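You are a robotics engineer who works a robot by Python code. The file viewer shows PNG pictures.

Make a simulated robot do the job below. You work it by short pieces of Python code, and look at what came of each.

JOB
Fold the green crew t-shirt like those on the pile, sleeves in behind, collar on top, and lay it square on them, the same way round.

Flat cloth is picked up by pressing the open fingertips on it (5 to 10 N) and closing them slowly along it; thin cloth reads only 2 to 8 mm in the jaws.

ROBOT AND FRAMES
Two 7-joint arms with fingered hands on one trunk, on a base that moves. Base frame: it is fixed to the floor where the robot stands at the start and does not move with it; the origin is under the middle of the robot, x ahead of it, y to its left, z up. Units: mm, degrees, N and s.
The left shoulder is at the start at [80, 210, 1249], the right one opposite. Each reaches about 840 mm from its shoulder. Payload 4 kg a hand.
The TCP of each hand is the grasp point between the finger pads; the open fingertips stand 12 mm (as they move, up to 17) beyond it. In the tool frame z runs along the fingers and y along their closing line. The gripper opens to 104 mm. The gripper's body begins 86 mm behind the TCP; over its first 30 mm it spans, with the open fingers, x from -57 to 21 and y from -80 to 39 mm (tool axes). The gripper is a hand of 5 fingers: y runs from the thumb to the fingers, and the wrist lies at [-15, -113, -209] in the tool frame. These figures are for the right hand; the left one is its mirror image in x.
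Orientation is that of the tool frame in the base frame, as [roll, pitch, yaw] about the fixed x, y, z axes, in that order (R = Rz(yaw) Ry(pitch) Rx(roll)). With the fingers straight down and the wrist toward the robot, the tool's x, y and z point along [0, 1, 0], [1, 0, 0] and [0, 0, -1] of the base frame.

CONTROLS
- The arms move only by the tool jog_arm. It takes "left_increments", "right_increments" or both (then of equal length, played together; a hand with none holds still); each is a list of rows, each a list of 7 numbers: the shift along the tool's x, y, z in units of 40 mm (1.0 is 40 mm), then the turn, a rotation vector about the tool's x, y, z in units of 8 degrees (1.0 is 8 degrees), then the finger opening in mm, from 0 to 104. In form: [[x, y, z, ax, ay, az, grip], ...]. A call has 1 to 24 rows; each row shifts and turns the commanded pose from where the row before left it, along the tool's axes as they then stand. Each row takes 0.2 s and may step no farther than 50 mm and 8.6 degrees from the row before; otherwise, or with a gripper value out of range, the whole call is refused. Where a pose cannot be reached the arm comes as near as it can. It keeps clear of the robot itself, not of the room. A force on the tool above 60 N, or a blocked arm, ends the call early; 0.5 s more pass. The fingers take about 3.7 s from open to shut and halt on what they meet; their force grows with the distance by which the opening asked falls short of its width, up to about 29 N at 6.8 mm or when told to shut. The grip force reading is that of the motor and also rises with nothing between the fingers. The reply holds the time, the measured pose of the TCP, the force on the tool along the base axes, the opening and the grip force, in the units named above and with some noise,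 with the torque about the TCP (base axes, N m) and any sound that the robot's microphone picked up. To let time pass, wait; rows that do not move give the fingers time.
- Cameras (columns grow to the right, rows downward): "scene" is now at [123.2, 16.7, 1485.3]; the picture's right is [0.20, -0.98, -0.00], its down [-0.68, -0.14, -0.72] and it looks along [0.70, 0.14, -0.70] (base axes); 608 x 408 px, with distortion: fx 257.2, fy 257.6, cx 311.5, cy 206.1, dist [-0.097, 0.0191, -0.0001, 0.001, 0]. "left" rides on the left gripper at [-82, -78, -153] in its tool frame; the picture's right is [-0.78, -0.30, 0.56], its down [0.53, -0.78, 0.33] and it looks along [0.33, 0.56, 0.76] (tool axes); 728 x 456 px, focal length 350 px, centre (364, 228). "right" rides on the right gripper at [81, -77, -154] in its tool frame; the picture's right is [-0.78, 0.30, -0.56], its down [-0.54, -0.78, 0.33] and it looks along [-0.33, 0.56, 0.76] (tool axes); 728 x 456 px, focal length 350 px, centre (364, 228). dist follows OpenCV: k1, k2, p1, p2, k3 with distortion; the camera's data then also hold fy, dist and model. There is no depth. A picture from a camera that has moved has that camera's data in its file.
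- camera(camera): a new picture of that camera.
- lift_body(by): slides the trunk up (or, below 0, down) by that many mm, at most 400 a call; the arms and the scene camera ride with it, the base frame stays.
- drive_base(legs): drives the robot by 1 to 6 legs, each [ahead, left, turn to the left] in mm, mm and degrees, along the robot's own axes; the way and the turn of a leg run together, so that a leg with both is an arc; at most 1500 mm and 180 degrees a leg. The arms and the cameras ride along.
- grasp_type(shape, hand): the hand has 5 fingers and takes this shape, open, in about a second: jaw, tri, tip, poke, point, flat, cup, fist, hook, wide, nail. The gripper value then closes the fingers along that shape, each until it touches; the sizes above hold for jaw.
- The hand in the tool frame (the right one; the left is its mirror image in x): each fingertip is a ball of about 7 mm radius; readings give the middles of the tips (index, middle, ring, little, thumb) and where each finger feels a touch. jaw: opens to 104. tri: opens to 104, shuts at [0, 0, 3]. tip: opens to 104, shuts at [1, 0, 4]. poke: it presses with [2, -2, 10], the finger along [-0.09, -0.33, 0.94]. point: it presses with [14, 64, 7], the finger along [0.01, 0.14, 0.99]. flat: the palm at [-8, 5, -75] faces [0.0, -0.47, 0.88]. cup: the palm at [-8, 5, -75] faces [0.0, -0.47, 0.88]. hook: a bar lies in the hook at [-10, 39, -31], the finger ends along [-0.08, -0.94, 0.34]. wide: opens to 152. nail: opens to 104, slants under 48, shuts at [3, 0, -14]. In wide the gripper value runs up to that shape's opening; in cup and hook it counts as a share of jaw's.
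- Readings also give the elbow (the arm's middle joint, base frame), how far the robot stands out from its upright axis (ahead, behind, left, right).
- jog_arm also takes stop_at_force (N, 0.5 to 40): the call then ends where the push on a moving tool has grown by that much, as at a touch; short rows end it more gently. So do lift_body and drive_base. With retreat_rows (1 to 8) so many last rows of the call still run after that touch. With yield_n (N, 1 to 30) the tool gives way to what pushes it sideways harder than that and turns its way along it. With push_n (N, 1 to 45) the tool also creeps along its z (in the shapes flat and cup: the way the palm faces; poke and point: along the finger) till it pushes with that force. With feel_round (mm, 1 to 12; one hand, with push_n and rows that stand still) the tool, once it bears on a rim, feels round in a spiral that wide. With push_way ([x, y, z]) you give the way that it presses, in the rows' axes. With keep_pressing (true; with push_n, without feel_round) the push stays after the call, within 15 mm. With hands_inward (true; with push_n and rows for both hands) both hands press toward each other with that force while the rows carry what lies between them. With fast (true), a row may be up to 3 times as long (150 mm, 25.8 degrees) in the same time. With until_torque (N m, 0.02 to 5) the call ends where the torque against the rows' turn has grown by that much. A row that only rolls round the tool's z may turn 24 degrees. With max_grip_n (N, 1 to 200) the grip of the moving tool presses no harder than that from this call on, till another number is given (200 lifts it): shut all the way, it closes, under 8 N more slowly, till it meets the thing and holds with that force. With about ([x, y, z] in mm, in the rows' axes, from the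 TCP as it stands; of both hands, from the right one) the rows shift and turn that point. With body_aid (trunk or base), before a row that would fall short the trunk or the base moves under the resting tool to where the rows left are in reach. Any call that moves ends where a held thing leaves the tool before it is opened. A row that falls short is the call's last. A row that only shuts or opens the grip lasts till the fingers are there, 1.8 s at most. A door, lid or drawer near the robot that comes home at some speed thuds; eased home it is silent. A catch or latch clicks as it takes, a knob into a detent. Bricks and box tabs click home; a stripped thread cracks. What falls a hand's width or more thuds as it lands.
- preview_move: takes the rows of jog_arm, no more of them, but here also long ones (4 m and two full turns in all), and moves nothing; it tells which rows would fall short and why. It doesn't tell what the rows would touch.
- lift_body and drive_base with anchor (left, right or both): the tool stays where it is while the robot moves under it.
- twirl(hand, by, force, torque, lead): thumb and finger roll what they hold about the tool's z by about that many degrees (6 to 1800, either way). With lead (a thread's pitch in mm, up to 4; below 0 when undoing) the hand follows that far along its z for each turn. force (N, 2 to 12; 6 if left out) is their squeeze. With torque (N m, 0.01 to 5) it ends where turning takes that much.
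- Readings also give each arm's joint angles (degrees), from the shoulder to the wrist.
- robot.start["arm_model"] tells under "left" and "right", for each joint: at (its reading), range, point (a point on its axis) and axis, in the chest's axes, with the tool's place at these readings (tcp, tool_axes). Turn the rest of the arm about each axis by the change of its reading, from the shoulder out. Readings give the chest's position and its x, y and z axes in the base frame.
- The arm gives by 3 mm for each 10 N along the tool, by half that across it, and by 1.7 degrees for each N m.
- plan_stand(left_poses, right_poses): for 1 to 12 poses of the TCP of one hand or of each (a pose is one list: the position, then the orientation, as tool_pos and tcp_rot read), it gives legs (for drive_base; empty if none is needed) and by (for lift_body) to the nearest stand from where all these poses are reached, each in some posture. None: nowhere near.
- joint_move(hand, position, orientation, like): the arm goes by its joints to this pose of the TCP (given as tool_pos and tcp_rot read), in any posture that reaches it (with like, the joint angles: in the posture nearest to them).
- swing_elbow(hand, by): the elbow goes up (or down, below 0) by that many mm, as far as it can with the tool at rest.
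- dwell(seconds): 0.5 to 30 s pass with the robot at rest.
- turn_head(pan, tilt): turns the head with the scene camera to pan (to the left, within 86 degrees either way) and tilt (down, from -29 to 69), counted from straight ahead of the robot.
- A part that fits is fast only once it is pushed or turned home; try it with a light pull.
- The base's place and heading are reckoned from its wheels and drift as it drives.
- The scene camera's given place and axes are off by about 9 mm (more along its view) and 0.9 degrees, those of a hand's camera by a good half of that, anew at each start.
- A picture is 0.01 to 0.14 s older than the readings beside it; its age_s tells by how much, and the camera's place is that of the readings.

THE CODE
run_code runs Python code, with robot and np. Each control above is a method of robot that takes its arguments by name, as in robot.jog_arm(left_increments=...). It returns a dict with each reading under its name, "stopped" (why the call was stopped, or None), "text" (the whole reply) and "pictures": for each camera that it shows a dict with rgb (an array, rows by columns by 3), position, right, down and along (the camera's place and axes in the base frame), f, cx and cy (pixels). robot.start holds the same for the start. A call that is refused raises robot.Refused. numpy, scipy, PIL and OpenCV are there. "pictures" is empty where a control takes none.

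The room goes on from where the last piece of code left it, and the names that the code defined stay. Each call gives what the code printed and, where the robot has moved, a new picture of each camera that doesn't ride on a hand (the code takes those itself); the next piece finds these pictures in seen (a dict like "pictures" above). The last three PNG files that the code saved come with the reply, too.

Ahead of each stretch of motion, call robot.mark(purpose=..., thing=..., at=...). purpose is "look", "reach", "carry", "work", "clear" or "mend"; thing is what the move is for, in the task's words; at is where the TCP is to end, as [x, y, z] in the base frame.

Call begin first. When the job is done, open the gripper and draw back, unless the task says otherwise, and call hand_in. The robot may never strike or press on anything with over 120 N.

Request:
begin()

```text
The code runs in /workdir/runs/start0.
time: 0.0
left_tool_pos: [491.6, 161.9, 1022.1]
left_tcp_rot: [180.0, -0.1, 90.0]
left_force: [0.0, 0.0, 0.0]
left_torque: [0.0, 0.0, 0.0]
left_finger_gap: 103.7
left_grip_force: 0.0
left_shape: jaw
left_fingertips: [[-6.1, 57.9, 3.4], [10.9, 58.8, 4.3], [27.6, 60.0, -0.4], [43.3, 57.1, -19.6], [0.2, -59.2, 1.6]]
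left_joint angles: [-48.2, 43.4, 53.1, 113.1, -28.7, -98.4, -23.4]
left_elbow: [200.0, 52.0, 1023.0]
right_tool_pos: [464.8, -165.7, 1054.2]
right_tcp_rot: [-179.9, 0.0, 90.0]
right_force: [0.0, 0.0, 0.0]
right_torque: [0.0, 0.0, 0.0]
right_finger_gap: 103.7
right_grip_force: 0.1
right_shape: jaw
right_fingertips: [[5.7, 57.8, 3.0], [-11.7, 58.5, 3.7], [-27.7, 59.2, 0.4], [-43.2, 56.8, -19.4], [0.0, -59.0, 2.5]]
right_joint angles: [48.2, 66.7, -70.9, 118.9, 44.0, -97.1, 53.5]
right_elbow: [248.0, -426.0, 1124.0]
trunk travel left (down, up): [-624.0, 216.0]
robot x, y, heading: [-1.5, 0.7, -0.2]
stands out: [570.0, 270.0, 300.0, 500.0]
chest position: [3.0, -1.0, 1248.9]
chest axes: [[1.0, 0.0, -0.0024], [0.0, 1.0, 0.0008], [0.0024, -0.0008, 1.0]]
head pan, tilt: [11.3, 44.0]
at 0 s; pictures: scene
```

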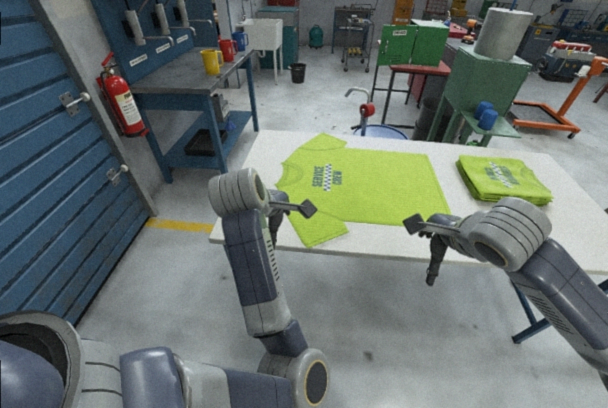

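```python
from PIL import Image
import cv2, json
print(robot.start.keys())
print({k:(v if k!='rgb' else v.shape) for k,v in robot.start['pictures']['scene'].items()})
def save(p,name,scale=2,crop=None):
    im=Image.fromarray(np.asarray(p['rgb']).astype(np.uint8))
    if crop: im=im.crop(crop)
    im=im.resize((int(im.width*scale),int(im.height*scale)),Image.LANCZOS)
    im.save(name)
S0=robot.camera(camera='scene')['pictures']['scene']
L0=robot.camera(camera='left')['pictures']['left']
R0=robot.camera(camera='right')['pictures']['right']
save(S0,'s0.png',4,(190,100,608,290))
save(L0,'l0.png',1.5); save(R0,'r0.png',1.5)
for p in (L0,R0): print({k:(v if k!='rgb' else v.shape) for k,v in p.items()})
print(robot.start['arm_model'])
print([m for m in dir(robot) if not m.startswith('_')])
```

```text
dict_keys(['stopped', 'text', 'time', 'left_tool_pos', 'left_tcp_rot', 'left_force', 'left_torque', 'left_finger_gap', 'left_grip_force', 'left_shape', 'left_fingertips', 'left_joint angles', 'left_elbow', 'right_tool_pos', 'right_tcp_rot', 'right_force', 'right_torque', 'right_finger_gap', 'right_grip_force', 'right_shape', 'right_fingertips', 'right_joint angles', 'right_elbow', 'trunk travel left (down, up)', 'robot x, y, heading', 'stands out', 'chest position', 'chest axes', 'head pan, tilt', 'pictures', 'arm_model'])
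{'position': array([ 123.2,   16.7, 1485.3]), 'right': array([ 0.196 , -0.9806, -0.0013]), 'down': array([-0.6826, -0.1355, -0.7181]), 'along': array([ 0.704 ,  0.1416, -0.696 ]), 'f': 257.2, 'cx': 311.5, 'cy': 206.1, 'fy': 257.6, 'dist': array([-0.097 ,  0.0191, -0.0001,  0.001 ,  0.    ]), 'model': 'radial', 'age_s': 0.023, 'rgb': (408, 608, 3)}
{'position': array([ 414. ,   79.3, 1175.3]), 'right': array([-0.2966, -0.7753, -0.5575]), 'down': array([-0.7765,  0.5357, -0.3318]), 'along': array([ 0.5559,  0.3345, -0.761 ]), 'f': 350.4, 'cx': 364.0, 'cy': 228.0, 'age_s': 0.032, 'rgb': (456, 728, 3)}
{'position': array([ 387.9,  -84.2, 1208.9]), 'right': array([ 0.2968, -0.7759,  0.5566]), 'down': array([-0.7771, -0.5351, -0.3315]), 'along': array([ 0.5551, -0.3342, -0.7617]), 'f': 350.4, 'cx': 364.0, 'cy': 228.0, 'age_s': 0.042, 'rgb': (456, 728, 3)}
{'left': {'at': [-48.22, 43.44, 53.13, 113.07, -28.72, -98.36, -23.41], 'range': [[-107.0, 107.0], [-66.0, 124.0], [-147.0, 147.0], [2.0, 147.0], [-164.0, 164.0], [-115.0, 115.0], [-172.0, 172.0]], 'point': [[76.8, 211.1, 70.1], [76.9, 211.0, 0.1], [118.3, 164.8, -65.1], [197.2, 52.8, -225.5], [242.7, 98.4, -151.6], [372.2, 178.6, -15.9], [414.6, 178.5, -71.6]], 'axis': [[-0.0024, 0.0008, 1.0], [-0.7457, -0.6663, -0.0013], [-0.4599, 0.5133, 0.7246], [-0.0616, -0.8325, 0.5506], [-0.6348, -0.393, -0.6653], [0.316, -0.9177, 0.2406], [-0.6054, 0.0003, 0.7959]], 'slides': [False, False, False, False, False, False, False], 'tcp': [486.6, 163.5, -224.6], 'tool_axes': [[0.0002, 1.0, -0.0002], [1.0, -0.0002, 0.0045], [0.0045, -0.0002, -1.0]]}, 'right': {'at': [48.16, 66.71, -70.88, 118.85, 44.02, -97.1, 53.46], 'range': [[-107.0, 107.0], [-66.0, 124.0], [-147.0, 147.0], [2.0, 147.0], [-164.0, 164.0], [-115.0, 115.0], [-172.0, 172.0]],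 'point': [[76.8, -208.9, 70.5], [76.9, -209.0, 0.5], [132.2, -270.6, -34.9], [245.3, -425.1, -123.6], [264.8, -341.6, -76.0], [345.5, -178.8, 16.8], [387.8, -178.8, -39.0]], 'axis': [[0.0024, -0.0008, -1.0], [-0.745, -0.6671, -0.0013], [0.6137, -0.6846, -0.3933], [0.0031, -0.4961, 0.8683], [0.3954, 0.7981, 0.4546], [0.6404, -0.5943, 0.4864], [0.6045, -0.0006, -0.7966]], 'slides': [False, False, False, False, False, False, False], 'tcp': [459.7, -164.0, -192.1], 'tool_axes': [[-0.0006, 1.0, -0.0012], [1.0, 0.0006, 0.0033], [0.0033, -0.0012, -1.0]]}}
['Refused', 'start']
at 0 s; pictures: s0.png, l0.png, r0.png
```

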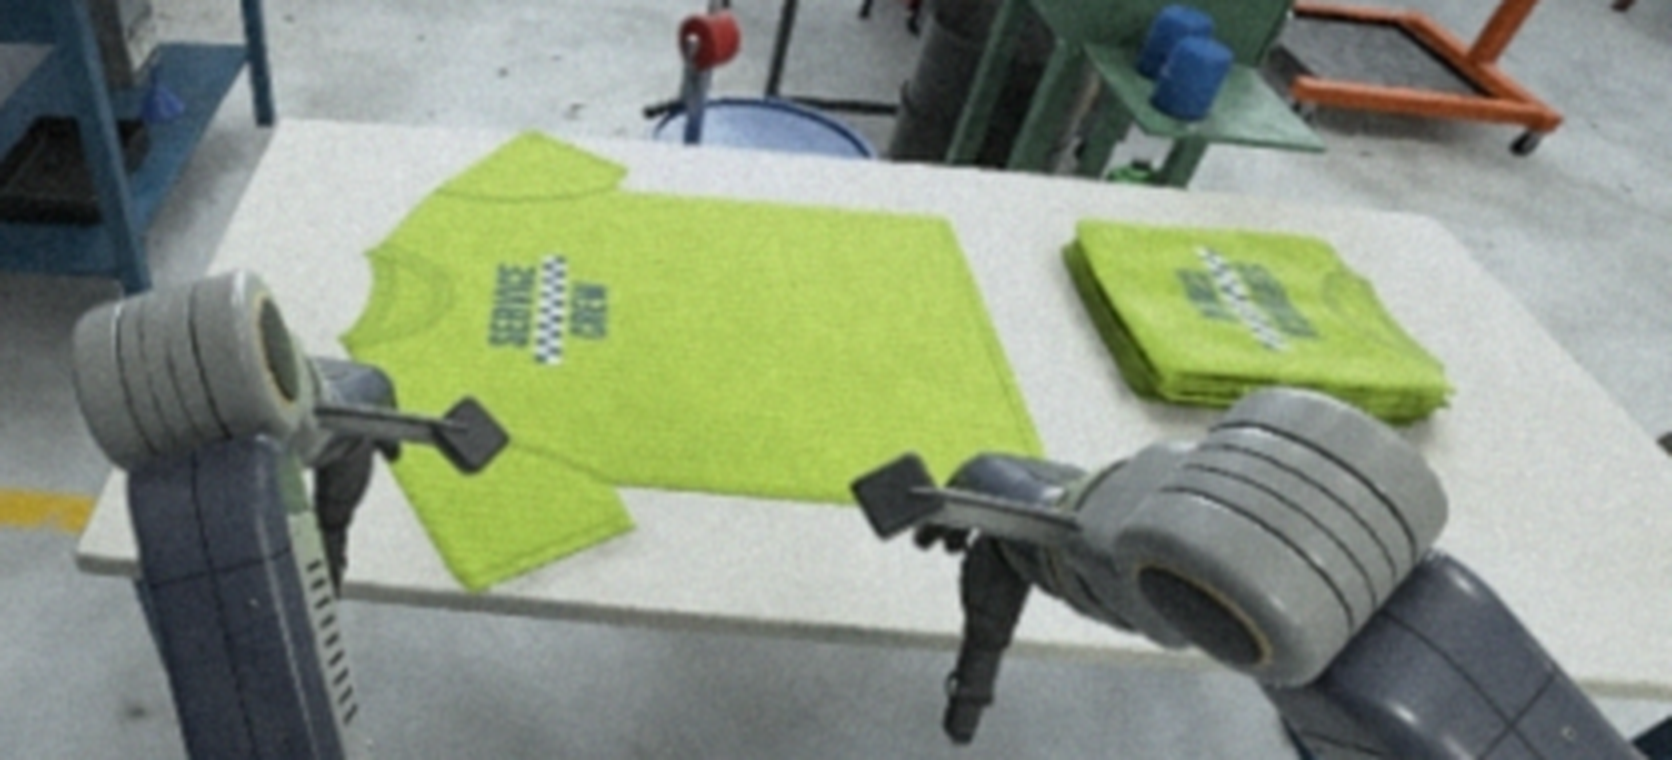

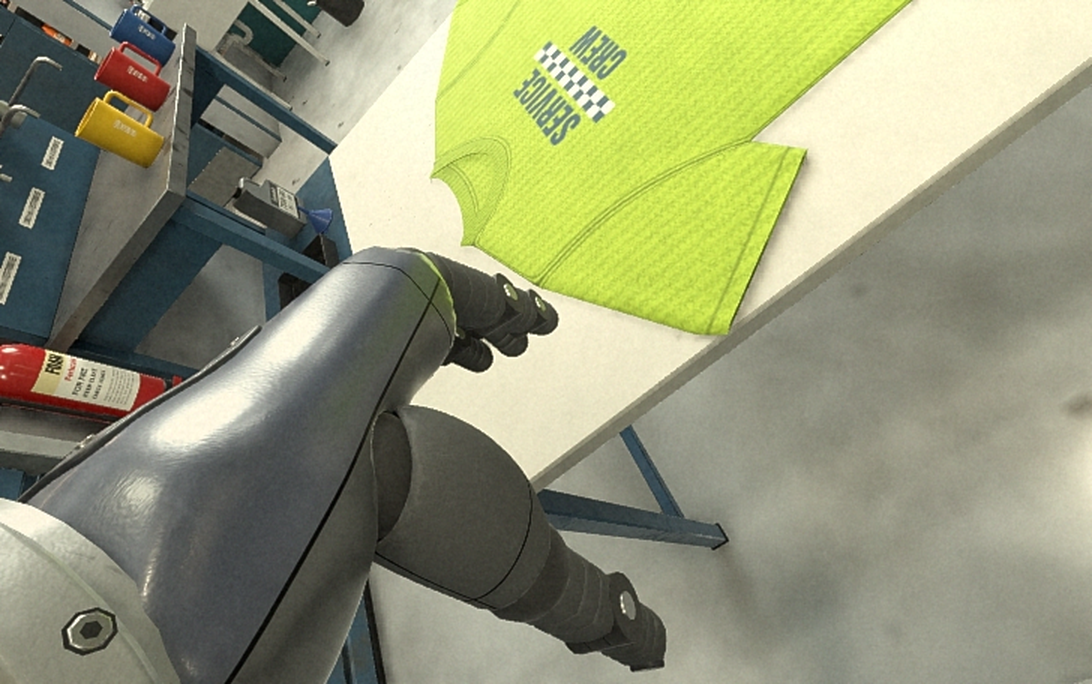

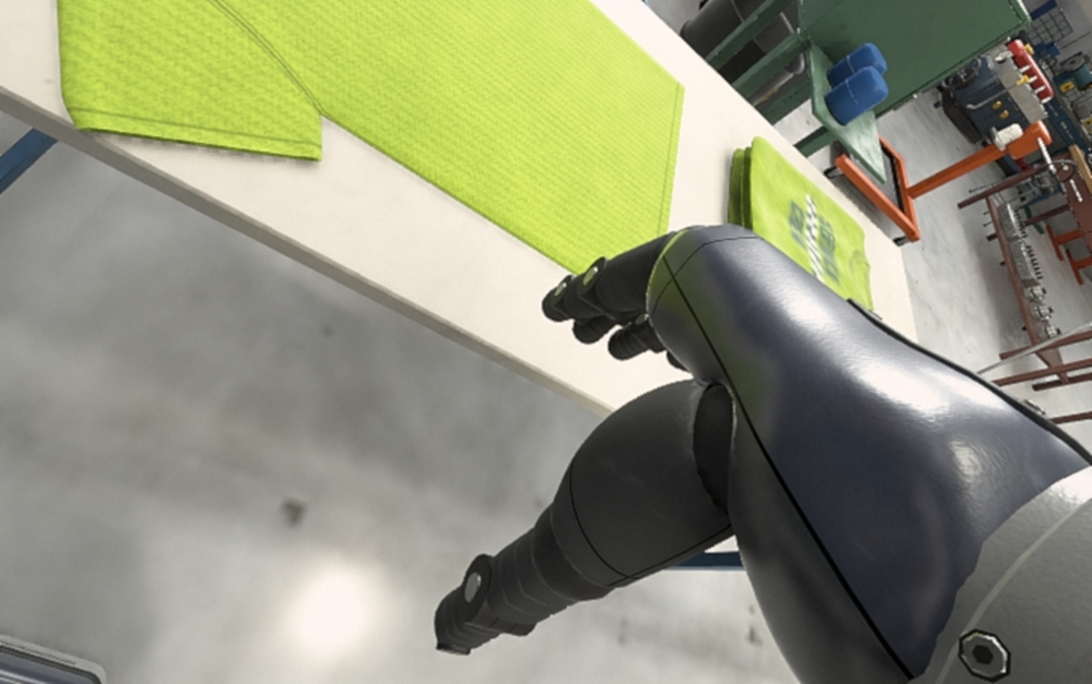

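```python
def ray(p,u,v):
    f=p['f']; fy=p.get('fy',f)
    if 'dist' in p and p['dist'] is not None:
        K=np.array([[f,0,p['cx']],[0,fy,p['cy']],[0,0,1.]])
        x,y=cv2.undistortPointsIter(np.array([[[u,v]]],float),K,np.array(p['dist'],float),None,None,(cv2.TERM_CRITERIA_COUNT|cv2.TERM_CRITERIA_EPS,50,1e-9))[0,0]
    else:
        x=(u-p['cx'])/f; y=(v-p['cy'])/fy
    d=x*np.array(p['right'])+y*np.array(p['down'])+np.array(p['along'])
    return np.array(p['position'],float),d/np.linalg.norm(d)
def onz(p,u,v,z):
    o,d=ray(p,u,v); return o+d*(z-o[2])/d[2]
def proj(p,P):
    P=np.atleast_2d(np.array(P,float))-np.array(p['position'])
    z=P@np.array(p['along']); x=P@np.array(p['right'])/z; y=P@np.array(p['down'])/z
    f=p['f']; fy=p.get('fy',f)
    if 'dist' in p and p['dist'] is not None:
        k1,k2,p1,p2,k3=p['dist']; r2=x*x+y*y; g=1+k1*r2+k2*r2**2+k3*r2**3
        x,y=x*g+2*p1*x*y+p2*(r2+2*x*x), y*g+p1*(r2+2*y*y)+2*p2*x*y
    return np.stack([f*x+p['cx'],fy*y+p['cy']],-1)
def tri(obs):
    A=np.zeros((3,3)); b=np.zeros(3); rs=[]
    for p,u,v in obs:
        o,d=ray(p,u,v); M=np.eye(3)-np.outer(d,d); A+=M; b+=M@o; rs.append((o,M))
    X=np.linalg.solve(A,b)
    return X.round(1),[round(float(np.linalg.norm(M@(X-o))),1) for o,M in rs]
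def s(u,v): return (S0,190+u/4-0.375,100+v/4-0.375)
def l(u,v): return (L0,u/1.5-.17,v/1.5-.17)
def r(u,v): return (R0,u/1.5-.17,v/1.5-.17)
print('near sleeve top',tri([s(474,592),l(729,334),r(74,127)]))
print('near sleeve bot',tri([s(636,527),l(807,149),r(321,160)]))
print('near armpit',tri([s(612,484),l(752,141),r(323,116)]))
print('near collar',tri([s(342,340),l(464,245)]))
print('far collar',tri([s(366,254),l(432,177)]))
print('far hem',tri([s(947,217),r(683,85)]))
print('table far left',tri([s(277,120),l(329,157)]))
print('pile far left',tri([s(1079,220),r(755,136)]))
```

```text
near sleeve top (array([580.2, 107.1, 849.2]), [13.8, 10.1, 5.3])
near sleeve bot (array([665.3,  -4.4, 853.9]), [10.8, 7.2, 6.5])
near armpit (array([706.6,  17.3, 850.3]), [14.5, 10.3, 7.0])
near collar (array([1221.6,  459.6,  522.5]), [8.5, 8.5])
far collar (array([1402.8,  465.2,  561. ]), [3.1, 3.1])
far hem (array([1273.7, -324.7,  811.3]), [0.7, 0.7])
table far left (array([1714.9,  719.9,  608.3]), [3.6, 3.6])
pile far left (array([1228.9, -457.5,  855.5]), [1.3, 1.3])
at 0 s; pictures: none, as the robot has not moved
```

```python
print('near sleeve top',tri([l(729,334),r(74,127)]))
print('near sleeve bot',tri([l(807,149),r(321,160)]))
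print('near armpit',tri([l(752,141),r(323,116)]))
def avg(cam,n=8):
    ps=[robot.camera(camera=cam)['pictures'][cam] for i in range(n)]
    p=dict(ps[0]); p['rgb']=np.mean([q['rgb'].astype(float) for q in ps],0); return p
S0=avg('scene',12)
def ortho(p,z,xr,yr,res=1.0,name=None,grid=100):
    # top view: up = +x, left = +y
    xs=np.arange(xr[1],xr[0],-res); ys=np.arange(yr[1],yr[0],-res)
    X,Y=np.meshgrid(xs,ys,indexing='ij')
    P=np.stack([X.ravel(),Y.ravel(),np.full(X.size,z)],1)
    uv=proj(p,P).reshape(X.shape+(2,)).astype(np.float32)
    dep=((P-np.array(p['position']))@np.array(p['along'])).reshape(X.shape)
    uv[dep<10]=-100
    im=cv2.remap(np.asarray(p['rgb']).astype(np.float32),uv[...,0],uv[...,1],cv2.INTER_CUBIC).clip(0,255).astype(np.uint8)
    if grid:
        ov=im.copy()
        for x in range(int(np.ceil(xr[0]/grid))*grid,int(xr[1]),grid):
            i=int(round((xr[1]-x)/res)); cv2.line(ov,(0,i),(im.shape[1],i),(255,0,0),1); cv2.putText(im,str(x),(2,i-3),0,0.45,(255,0,255),1); cv2.putText(ov,str(x),(2,i-3),0,0.45,(255,0,255),1)
        for y in range(int(np.ceil(yr[0]/grid))*grid,int(yr[1]),grid):
            j=int(round((yr[1]-y)/res)); cv2.line(ov,(j,0),(j,im.shape[0]),(255,0,0),1); cv2.putText(im,str(y),(j+2,12),0,0.45,(255,0,255),1); cv2.putText(ov,str(y),(j+2,12),0,0.45,(255,0,255),1)
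        im=cv2.addWeighted(im,0.7,ov,0.3,0)
    if name: Image.fromarray(im).save(name)
    return im
ortho(S0,850,(450,1450),(-1050,600),1.0,'o0.png')
ortho(L0,850,(450,1450),(-500,600),1.0,'o1.png')
ortho(R0,850,(450,1450),(-1050,300),1.0,'o2.png')
```

```text
near sleeve top (array([574.5,  98.1, 855.4]), [3.4, 3.4])
near sleeve bot (array([666.6,  -9.7, 848.7]), [4.0, 4.0])
near armpit (array([705.7,  11. , 845.5]), [4.9, 4.9])
at 0 s; pictures: o0.png, o1.png, o2.png
```

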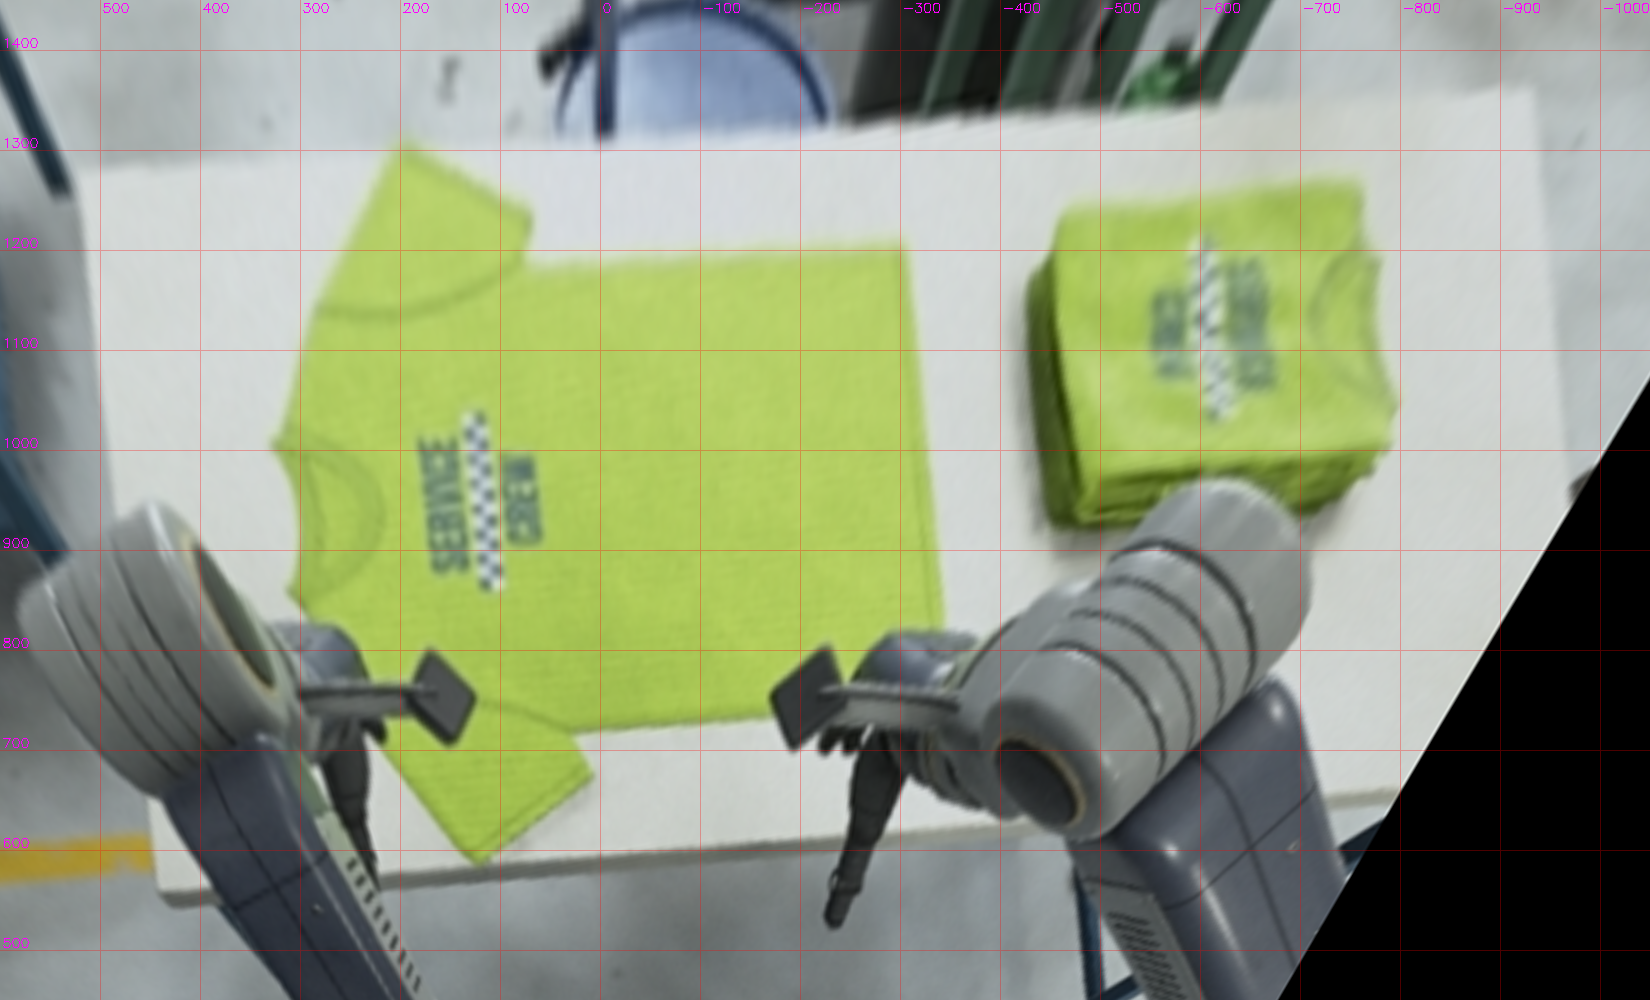

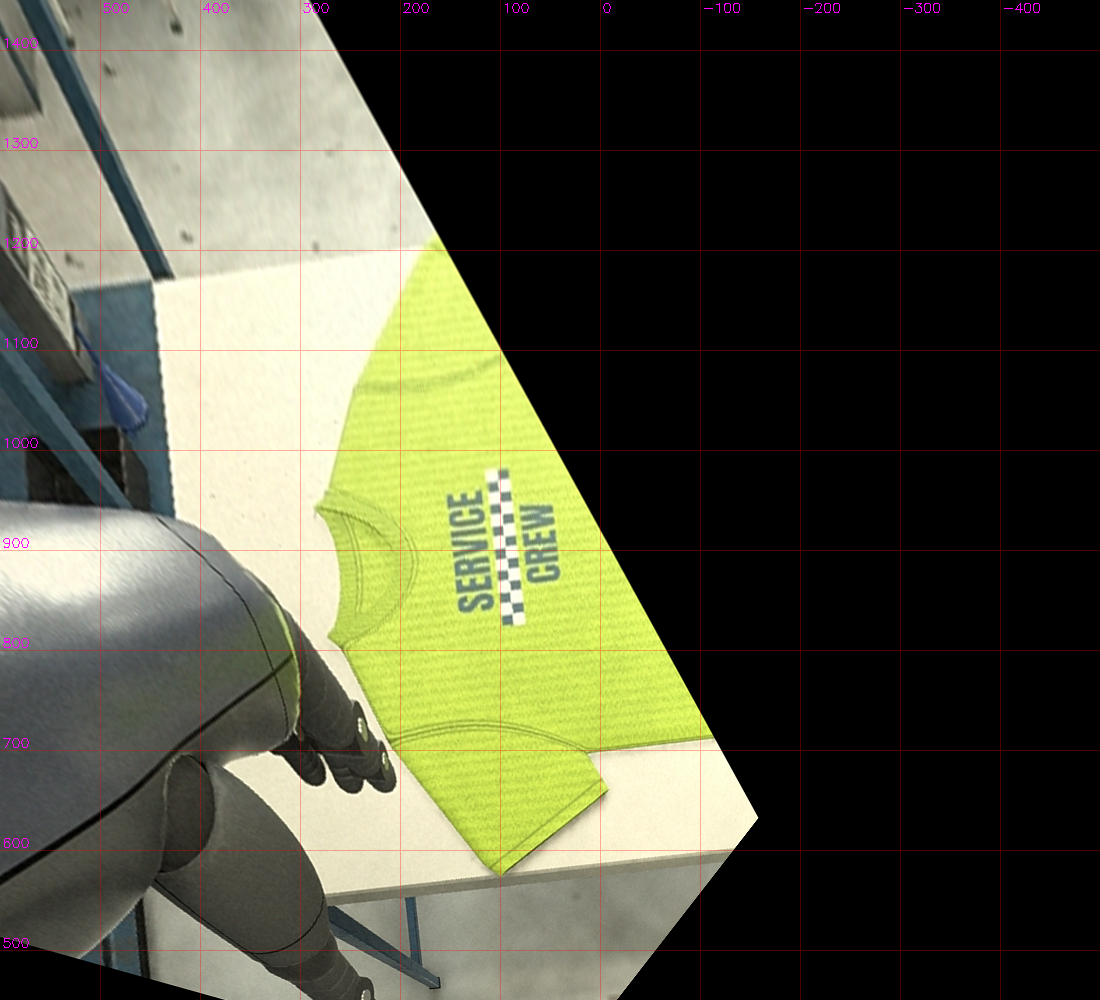

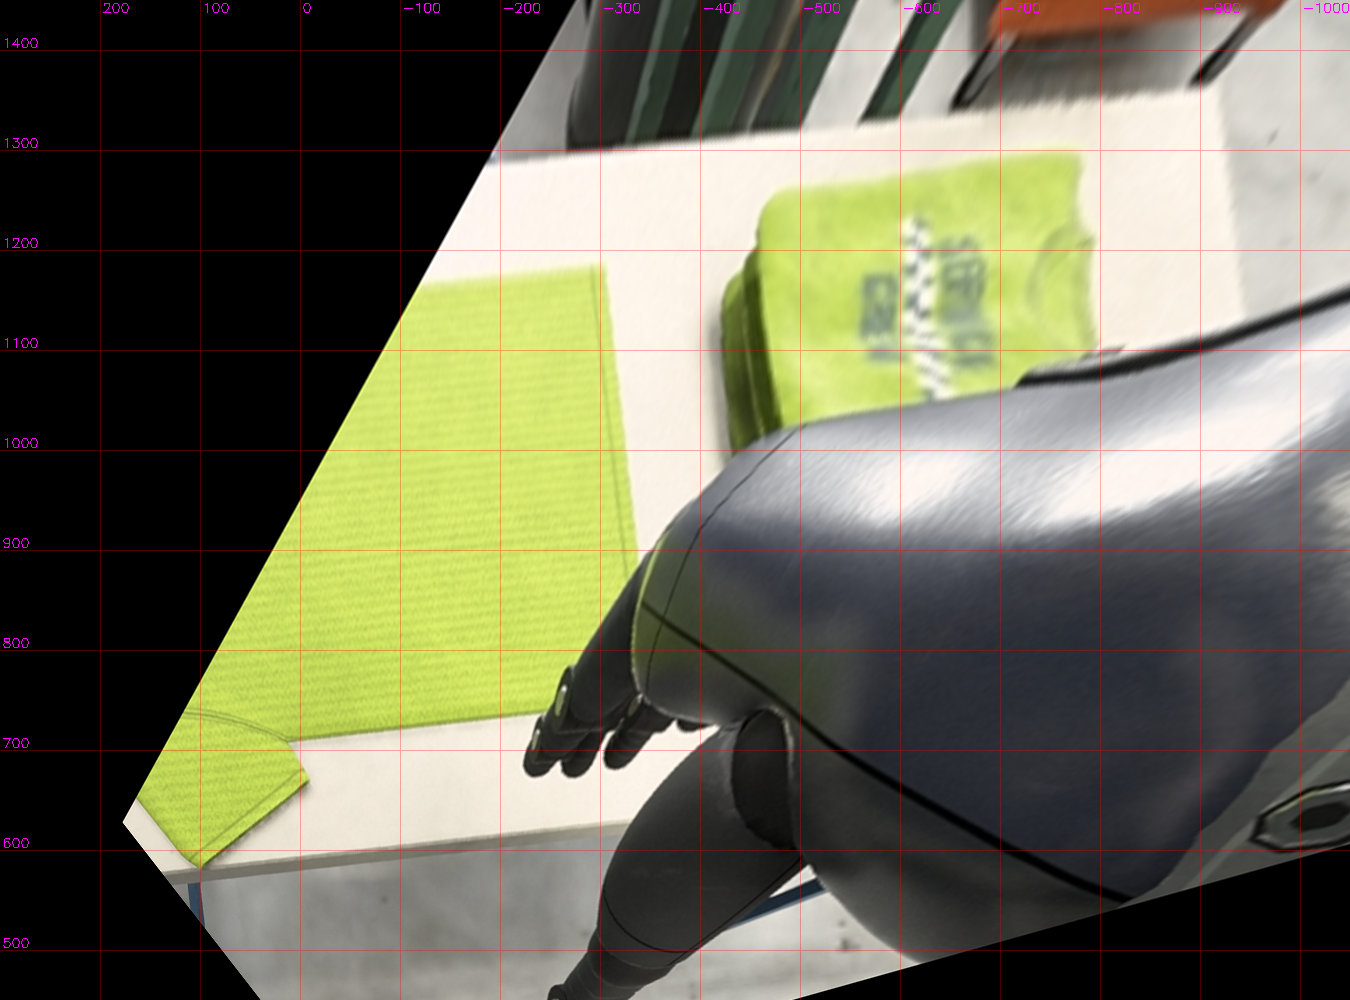

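```python
from scipy.optimize import least_squares
from scipy.spatial.transform import Rotation as Rot
def pix(p,j,i,y0,z=850): return proj(p,[1450-i,y0-j,z])[0]
raw={
'nst':dict(s=(479,864),l=(501,876),r=(201,869)),
'nsb':dict(s=(594,774),l=(608,790),r=(309,782)),
'nap':dict(s=(570,735),l=(590,753),r=(291,741)),
'ncol':dict(s=(288,593),l=(329,636)),
'fcol':dict(s=(271,443),l=(315,509)),
'c1':dict(s=(463,413),l=(485,470)),'c2':dict(s=(485,411),l=(508,468)),'c3':dict(s=(480,592),l=(503,626)),'c4':dict(s=(503,590),l=(526,624)),
'fhem':dict(s=(905,240),r=(604,264)),
'tfl':dict(s=(76,174),l=(153,282)),
'tfr':dict(s=(1533,88),r=(1215,88)),
'fst':dict(s=(402,142),l=(437,238)),
'fsb':dict(s=(533,210)),'fap':dict(s=(522,266)),
'fsh':dict(s=(316,305),l=(355,387)),'nsh':dict(l=(388,742)),
'tnl':dict(s=(158,890)),
'e1':dict(s=(400,872)),'e2':dict(s=(800,841)),'e3':dict(s=(1370,790)),'e4':dict(l=(330,893)),'e5':dict(l=(730,849)),'e6':dict(r=(170,872)),'e7':dict(r=(620,821)),
'h1':dict(s=(944,620)),'h2':dict(r=(637,550)),'n1':dict(s=(760,718)),'n2':dict(l=(710,738)),'n3':dict(r=(545,712)),
}
cams=dict(s=S0,l=L0,r=R0); y0s=dict(s=600,l=600,r=300)
obs={k:{c:pix(cams[c],*v,y0s[c]) for c,v in d.items()} for k,d in raw.items()}
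def corr(p,e):
    q=dict(p); B=np.stack([p['right'],p['down'],p['along']],1).astype(float)
    U,_,Vt=np.linalg.svd(B); B=U@Vt
    q['position']=np.array(p['position'])+B@e[:3]
    B2=B@Rot.from_rotvec(np.radians(e[3:6])).as_matrix()
    q['right'],q['down'],q['along']=B2.T; return q
keys=list(obs)
X0=np.array([np.mean([onz(cams[c],*uv,850)[:2] for c,uv in obs[k].items()],0) for k in keys])
def res(x,full=False):
    E=dict(s=x[0:6],l=x[6:12],r=x[12:18]); h=x[18]; th=x[19]; ths=x[20]; P=dict(zip(keys,x[21:].reshape(-1,2)))
    C={c:corr(cams[c],E[c]) for c in cams}; r=[]
    for k in keys:
        for c,uv in obs[k].items():
            r+=list((proj(C[c],[*P[k],h+(0 if k[0] in 'te' else 3)])[0]-uv)/(0.6 if c=='s' else 0.8))
    r+=list(E['s'][:3]/[5,5,9])+list(E['s'][3:]/0.55)
    for c in 'lr': r+=list(E[c][:3]/[3,3,5])+list(E[c][3:]/0.33)
    u=np.array([np.cos(th),np.sin(th)]); v=np.array([-u[1],u[0]])
    r+=[(P['tfl']-P['tfr'])@u/2,(P['tfl']-P['tnl'])@v/2]+[(P[k]-P['tnl'])@u/2 for k in keys if k[0]=='e']
    u=np.array([np.cos(ths),np.sin(ths)]); v=np.array([-u[1],u[0]])
    mid=(P['ncol']+P['fcol'])@u/2
    for a,b in [('nst','fst'),('nsb','fsb'),('nap','fap'),('ncol','fcol'),('nsh','fsh'),('c3','c1'),('c4','c2')]:
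        r+=[(P[a]-P[b])@v/4,((P[a]+P[b])@u/2-mid)/4]
    if full: return E,h,th,ths,P,C
    return np.array(r)
sol=least_squares(res,np.r_[np.zeros(18),850,0.11,0.11,X0.ravel()])
E,h,th,ths,P,C=res(sol.x,True)
cov=np.linalg.inv(sol.jac.T@sol.jac)
print('cost',sol.cost,len(sol.fun),'h',h,np.sqrt(cov[18,18]),np.degrees([th,ths]))
for c in E: print(c,E[c].round(2))
u=np.array([np.cos(th),np.sin(th)]); v=np.array([-u[1],u[0]])
for k in keys: print(k,P[k].round(0),'table frame',np.round([P[k]@u,P[k]@v]))
ortho(C['s'],h,(450,1450),(-1050,600),1.0,'o0.png')
save(R0,'r0.png',6,(470,70,620,230))
```

```text
cost 20.82738161731072 135 h 817.2714926906583 9.227429745934307 [6.05840735 6.2660124 ]
s [ 4.18 -0.31  7.11 -0.98  0.62 -1.09]
l [-3.29  0.53  0.6   0.1  -0.82 -0.  ]
r [ 0.16  2.42  1.13 -0.38  0.17  0.14]
nst [594. 108.] table frame [603.  45.]
nsb [688.  -9.] table frame [684. -81.]
nap [731.  11.] table frame [728. -66.]
ncol [864. 302.] table frame [891. 209.]
fcol [1010.  319.] table frame [1038.  210.]
c1 [1048.  128.] table frame [1056.   16.]
c2 [1051.  103.] table frame [1056.   -9.]
c3 [872. 107.] table frame [878.  15.]
c4 [874.  82.] table frame [878. -10.]
fhem [1242. -328.] table frame [1200. -458.]
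tfl [1276.  510.] table frame [1323.  372.]
tfr [1437. -998.] table frame [ 1323. -1144.]
fst [1315.  185.] table frame [1327.   45.]
fsb [1253.   54.] table frame [1251.  -78.]
fap [1200.   65.] table frame [1200.  -62.]
fsh [1146.  275.] table frame [1169.  152.]
nsh [743. 234.] table frame [764. 154.]
tnl [563. 434.] table frame [605. 372.]
e1 [588. 189.] table frame [605. 126.]
e2 [ 631. -226.] table frame [ 604. -291.]
e3 [ 697. -837.] table frame [ 605. -906.]
e4 [577. 300.] table frame [605. 237.]
e5 [ 625. -144.] table frame [ 606. -209.]
e6 [593. 144.] table frame [605.  80.]
e7 [ 646. -345.] table frame [ 606. -411.]
h1 [ 858. -373.] table frame [ 813. -462.]
h2 [ 935. -363.] table frame [ 892. -460.]
n1 [ 752. -182.] table frame [ 728. -260.]
n2 [ 746. -120.] table frame [ 729. -198.]
n3 [ 762. -263.] table frame [ 730. -342.]
at 0 s; pictures: o0.png, r0.png
```

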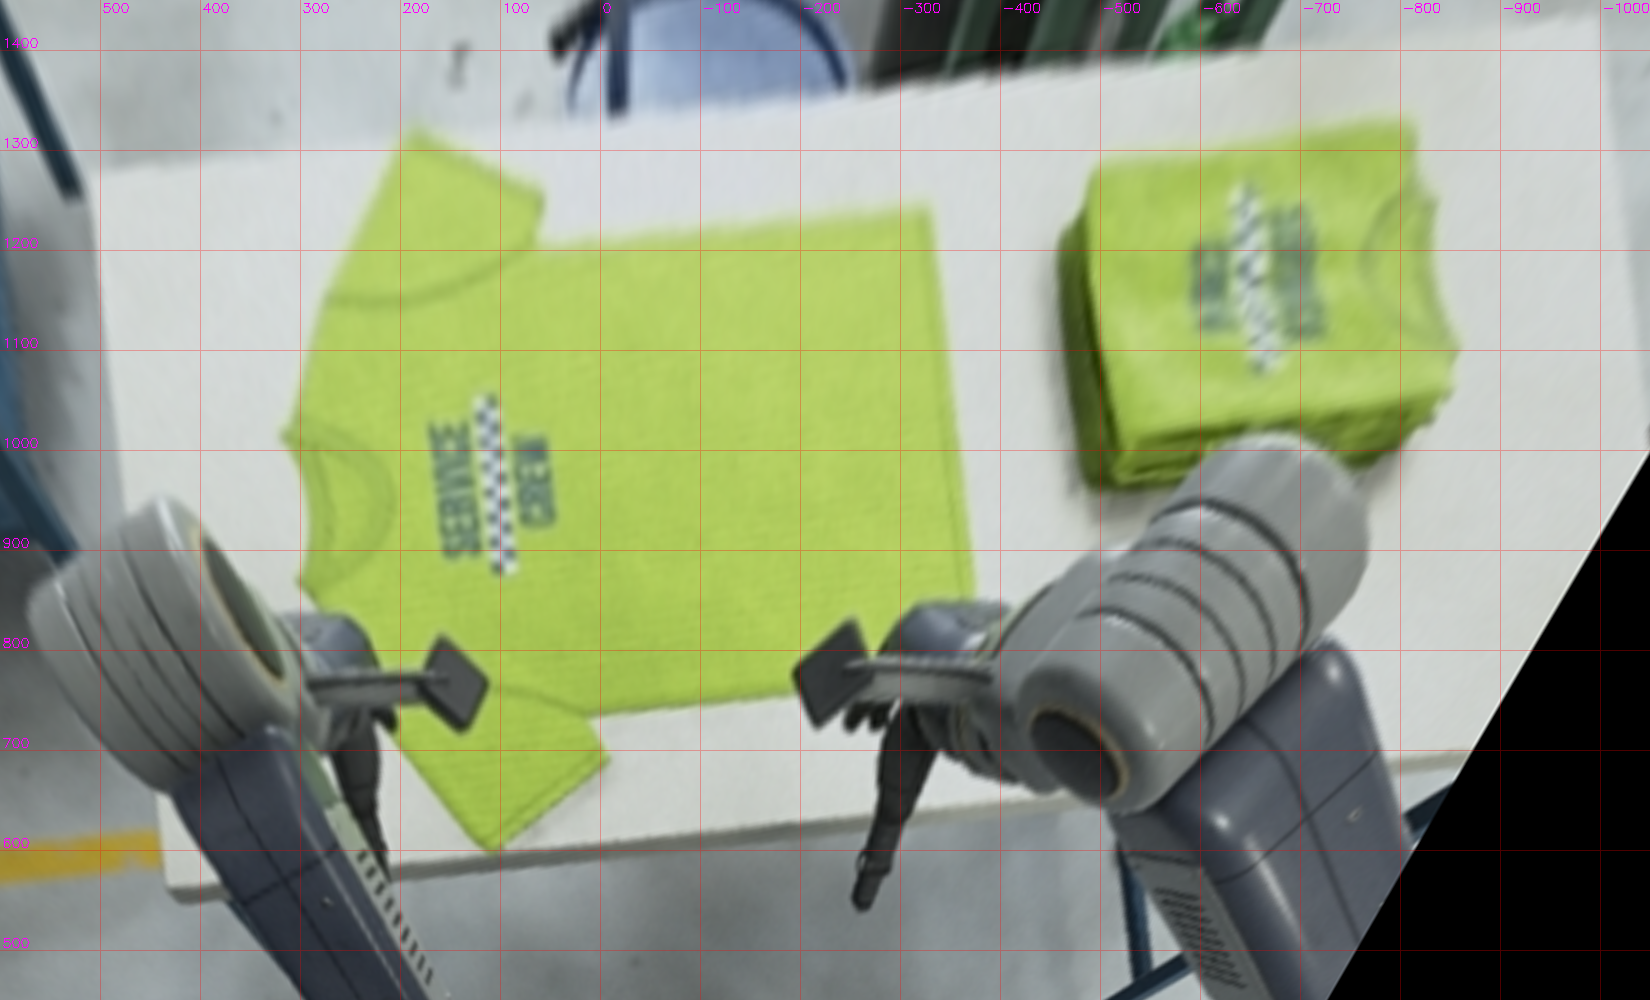

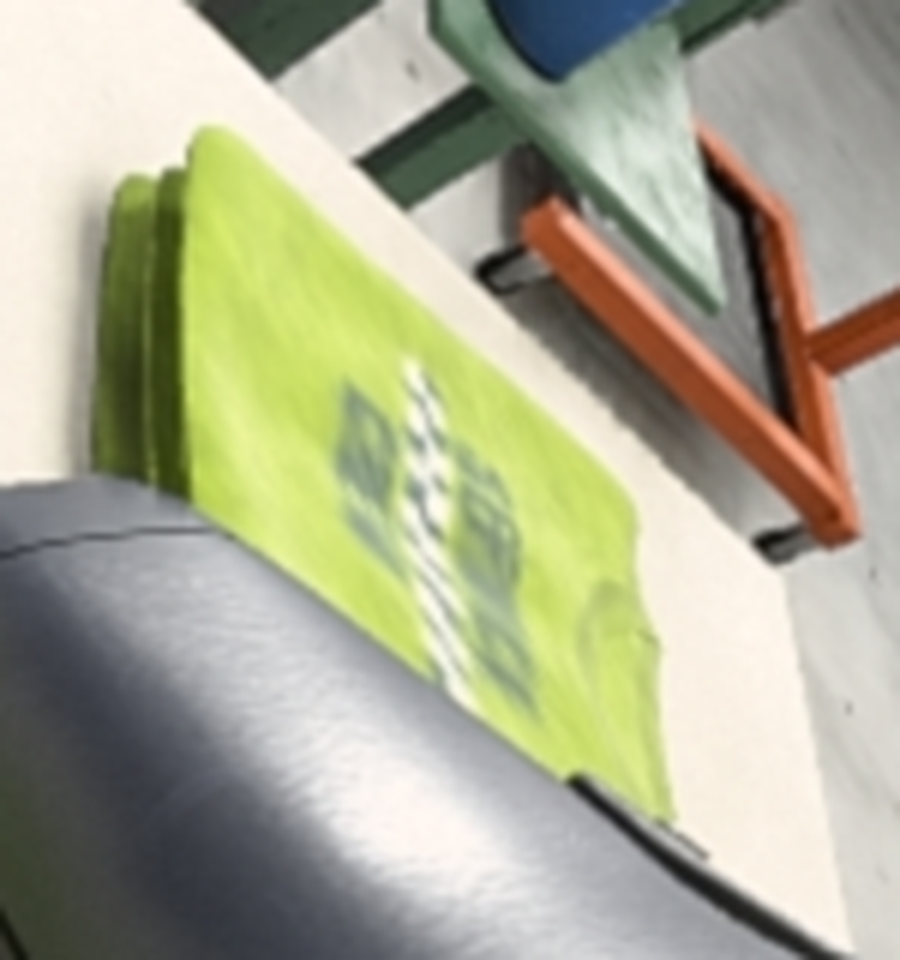

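```python
robot.mark(purpose='look',thing='green crew t-shirt',at=[491.6,161.9,1022.1])
o=robot.turn_head(pan=-4,tilt=62)
print(o['text'])
S1=avg('scene',10)
print({k:v for k,v in S1.items() if k!='rgb'})
save(S1,'s1.png',2.5)
```

```text
time: 1.2
left_tool_pos: [491.6, 161.9, 1022.4]
left_tcp_rot: [-179.9, -0.1, 90.0]
left_force: [0.4, -0.4, -1.9]
left_torque: [0.04, -0.08, 0.04]
left_finger_gap: 103.7
left_grip_force: 0.2
left_shape: jaw
left_fingertips: [[-6.1, 57.9, 3.4], [10.9, 58.8, 4.3], [27.6, 60.0, -0.4], [43.3, 57.1, -19.6], [0.2, -59.2, 1.6]]
left_joint angles: [-48.2, 43.5, 53.0, 113.0, -28.8, -98.4, -23.4]
left_elbow: [200.0, 52.0, 1023.0]
right_tool_pos: [464.8, -165.7, 1054.5]
right_tcp_rot: [-179.9, -0.1, 90.0]
right_force: [-0.1, -0.4, -0.4]
right_torque: [0.12, -0.05, 0.04]
right_finger_gap: 103.7
right_grip_force: 0.1
right_shape: jaw
right_fingertips: [[5.7, 57.8, 3.0], [-11.7, 58.5, 3.7], [-27.7, 59.2, 0.4], [-43.2, 56.8, -19.4], [0.0, -59.0, 2.5]]
right_joint angles: [48.2, 66.7, -70.8, 118.8, 44.1, -97.1, 53.4]
right_elbow: [248.0, -426.0, 1125.0]
trunk travel left (down, up): [-624.0, 216.0]
robot x, y, heading: [-1.5, 0.7, -0.2]
stands out: [570.0, 270.0, 300.0, 500.0]
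chest position: [3.0, -1.0, 1248.9]
chest axes: [[1.0, 0.0, -0.0024], [0.0, 1.0, 0.0008], [0.0024, -0.0008, 1.0]]
head pan, tilt: [-4.0, 62.1]
{'position': array([ 103.6,   -6. , 1459.6]), 'right': array([-6.900e-02, -9.976e-01, -6.000e-04]), 'down': array([-0.8824,  0.0613, -0.4665]), 'along': array([ 0.4654, -0.0316, -0.8845]), 'f': 257.2, 'cx': 311.5, 'cy': 206.1, 'fy': 257.6, 'dist': array([-0.097 ,  0.0191, -0.0001,  0.001 ,  0.    ]), 'model': 'radial', 'age_s': 0.031}
at 1 s; pictures: scene, s1.png
```

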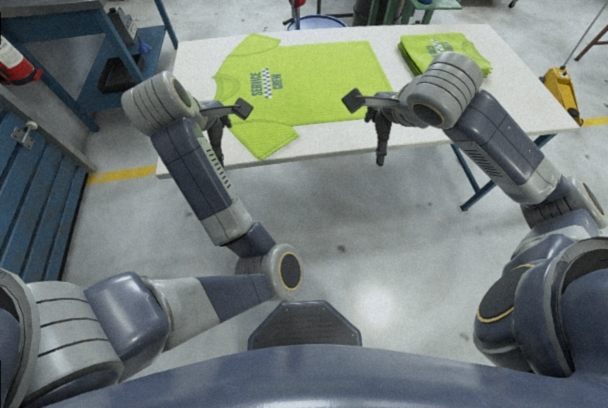

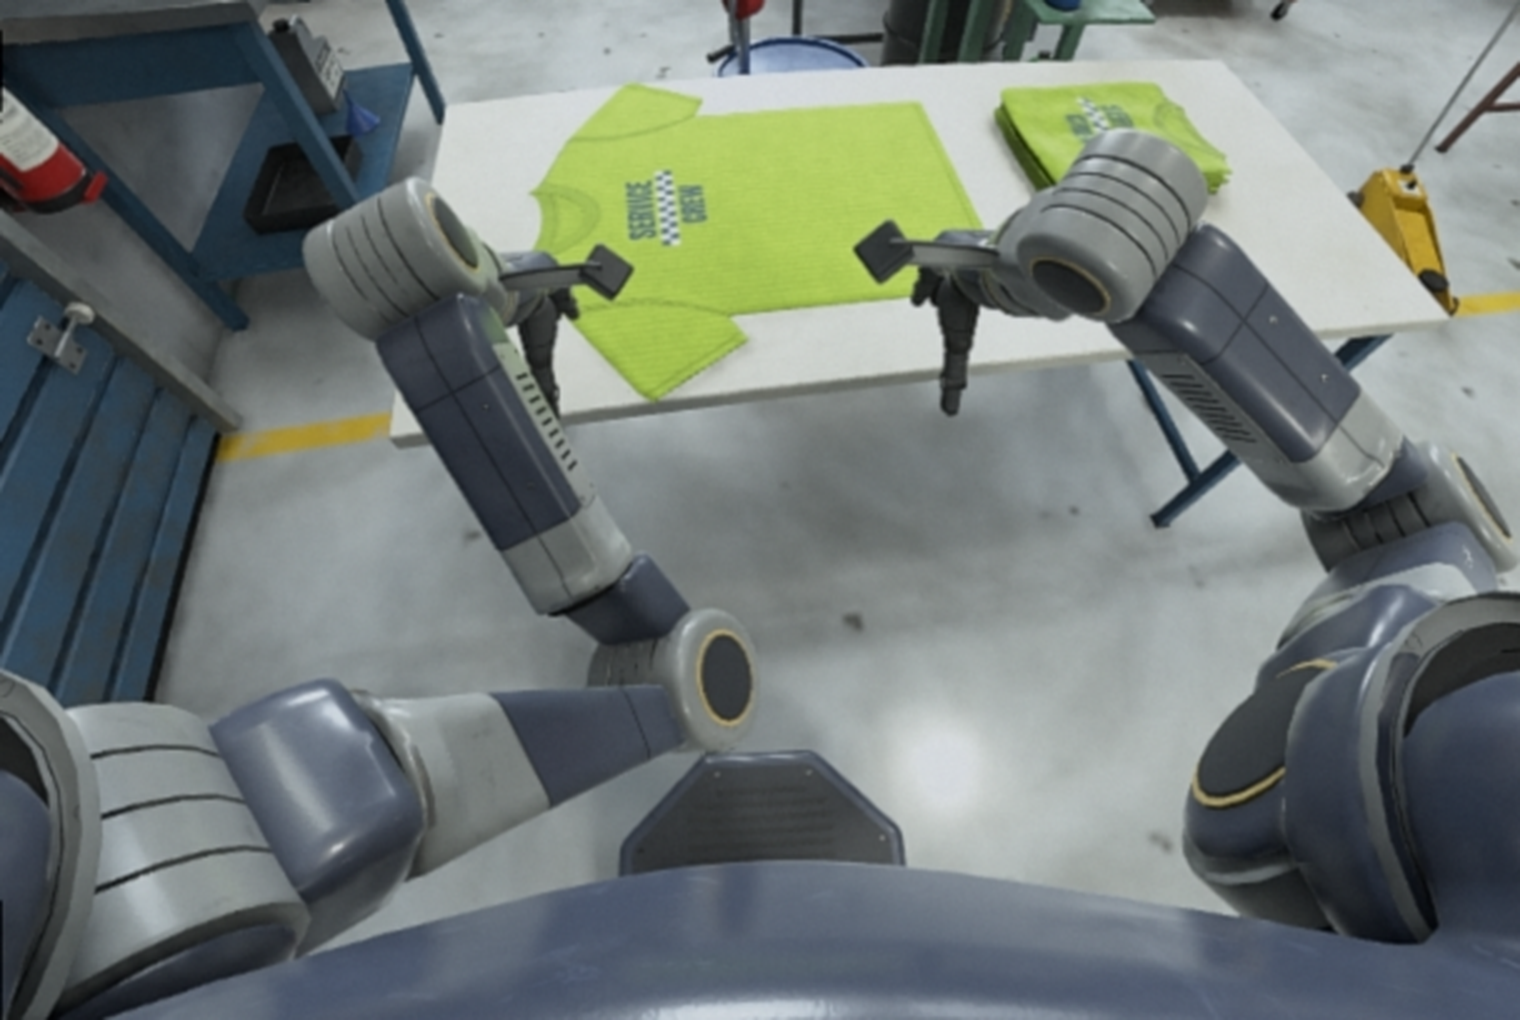

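```python
def Rm(rpy): return Rot.from_euler('xyz',rpy,degrees=True).as_matrix()
def rpy(R): return Rot.from_matrix(R).as_euler('xyz',degrees=True)
RD=np.array([[0,1,0],[1,0,0],[0,0,-1.]]).T
def Rz(a): return Rot.from_euler('z',a,degrees=True).as_matrix()
def Ry(a): return Rot.from_euler('y',a,degrees=True).as_matrix()
def Rx(a): return Rot.from_euler('x',a,degrees=True).as_matrix()
def ori(yaw,tilt=0,side=0): return Rz(yaw)@Ry(-tilt)@Rx(side)@RD   # tilt>0: fingers point forward
def row(p0,R0_,p1,R1,g):
    return list(R0_.T@(np.array(p1)-np.array(p0))/40)+list(np.degrees(Rot.from_matrix(R0_.T@R1).as_rotvec())/8)+[float(g)]
def rows_of(p0,R0_,poses):
    out=[]
    for p,R,g in poses:
        out.append([float(x) for x in row(p0,R0_,p,R,g)]); p0,R0_=p,R
    return out
ST=o
def cur(h): return np.array(ST[h+'_tool_pos'],float),Rm(ST[h+'_tcp_rot'])
AM=robot.start['arm_model']
def fk(h,q):
    m=AM[h]; R=np.eye(3); t=np.zeros(3); pts=[]
    for a,p,q0,qi in zip(m['axis'],m['point'],m['at'],q):
        a=np.array(a)/np.linalg.norm(a); p=np.array(p); pts.append(R@p+t)
        Ri=Rot.from_rotvec(a*np.radians(qi-q0)).as_matrix()
        t=R@(p-Ri@p)+t; R=R@Ri
    return R@np.array(m['tcp'])+t, R@np.array(m['tool_axes']).T, pts
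print(fk('left',AM['left']['at'])[:2])
for z in (1249,):
  for x0,tl in ((280,0),(330,0),(400,0),(400,30),(450,30)):
    rr={}
    for h,sg in (('left',1),('right',-1)):
        poses=[([x0+235,300*sg,830],ori(0),60),([x0+180,300*sg,1100],ori(0,tl/2),60),([x0,300*sg,1330],ori(0,tl),60),([x0+200,300*sg,1150],ori(0,tl/2),60)]
        rr[h+'_increments']=rows_of(*cur(h),poses)
    try:
        pv=robot.preview_move(**rr); print(x0,tl,pv['text'][:700]); 
    except robot.Refused as e: print('ref',e)
print(pv.keys())
print(onz(S1,1155/2.5,525/2.5,20), onz(S1,1195/2.5,485/2.5,20))
```

```text
(array([ 486.6,  163.5, -224.6]), array([[ 2.0e-04,  1.0e+00,  4.5e-03],
       [ 1.0e+00, -2.0e-04, -2.0e-04],
       [-2.0e-04,  4.5e-03, -1.0e+00]]))
280 0 left hand would fall short: row 3 (row 3: the arm would meet the robot's body; short by 23.0 mm and 0.0 degrees; another posture of the arm reaches the last pose; with body_aid the robot looks for a place from which the rows are in reach)
right hand would fall short: row 3 (row 3: the arm would meet the robot's body; short by 36.0 mm and 0.0 degrees; another posture of the arm reaches the last pose; with body_aid the robot looks for a place from which the rows are in reach)
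left fingertips at the last pose, as now bent (base frame): [[537.0, 295.0, 1147.0], [538.0, 312.0, 1146.0], [539.0, 329.0, 1150.0], [536.0, 344.0, 1169.0], [420.0, 301.0, 1148.0]]
right fingertips at the last pose, as no
330 0 left hand would fall short: row 3 (row 3: the arm would meet the robot's body; short by 24.0 mm and 0.0 degrees; another posture of the arm reaches the last pose; with body_aid the robot looks for a place from which the rows are in reach)
right hand would fall short: row 3 (row 3: the arm would meet the robot's body; short by 33.0 mm and 0.0 degrees; another posture of the arm reaches the last pose; with body_aid the robot looks for a place from which the rows are in reach)
left fingertips at the last pose, as now bent (base frame): [[587.0, 295.0, 1147.0], [588.0, 312.0, 1146.0], [589.0, 329.0, 1150.0], [586.0, 344.0, 1169.0], [470.0, 301.0, 1148.0]]
right fingertips at the last pose, as no
400 0 left hand would fall short: row 3 (row 3: the arm would meet the robot's body; short by 20.0 mm and 0.0 degrees; another posture of the arm reaches the last pose; with body_aid the robot looks for a place from which the rows are in reach)
right hand would fall short: row 3 (row 3: the arm would meet the robot's body; short by 24.0 mm and 0.0 degrees; another posture of the arm reaches the last pose; with body_aid the robot looks for a place from which the rows are in reach)
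left fingertips at the last pose, as now bent (base frame): [[657.0, 295.0, 1147.0], [658.0, 312.0, 1146.0], [659.0, 329.0, 1150.0], [656.0, 344.0, 1169.0], [540.0, 301.0, 1148.0]]
right fingertips at the last pose, as no
400 30 every row is in reach
left fingertips at the last pose, as now bent (base frame): [[655.0, 295.0, 1163.0], [657.0, 312.0, 1162.0], [657.0, 329.0, 1166.0], [649.0, 344.0, 1184.0], [542.0, 301.0, 1133.0]]
right fingertips at the last pose, as now bent (base frame): [[656.0, -293.0, 1163.0], [657.0, -310.0, 1162.0], [656.0, -327.0, 1166.0], [649.0, -342.0, 1184.0], [542.0, -299.0, 1134.0]]
450 30 every row is in reach
left fingertips at the last pose, as now bent (base frame): [[705.0, 295.0, 1163.0], [707.0, 312.0, 1162.0], [707.0, 329.0, 1166.0], [699.0, 344.0, 1184.0], [592.0, 301.0, 1133.0]]
right fingertips at the last pose, as now bent (base frame): [[706.0, -293.0, 1163.0], [707.0, -310.0, 1162.0], [706.0, -327.0, 1166.0], [699.0, -342.0, 1184.0], [592.0, -299.0, 1134.0]]
dict_keys(['stopped', 'text', 'every row is in reach', 'left fingertips at the last pose, as now bent (base frame)', 'right fingertips at the last pose, as now bent (base frame)', 'pictures'])
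[  765.01265502 -1027.54026764    20.        ] [  875.12688917 -1184.94484545    20.        ]
at 1 s; pictures: scene
```

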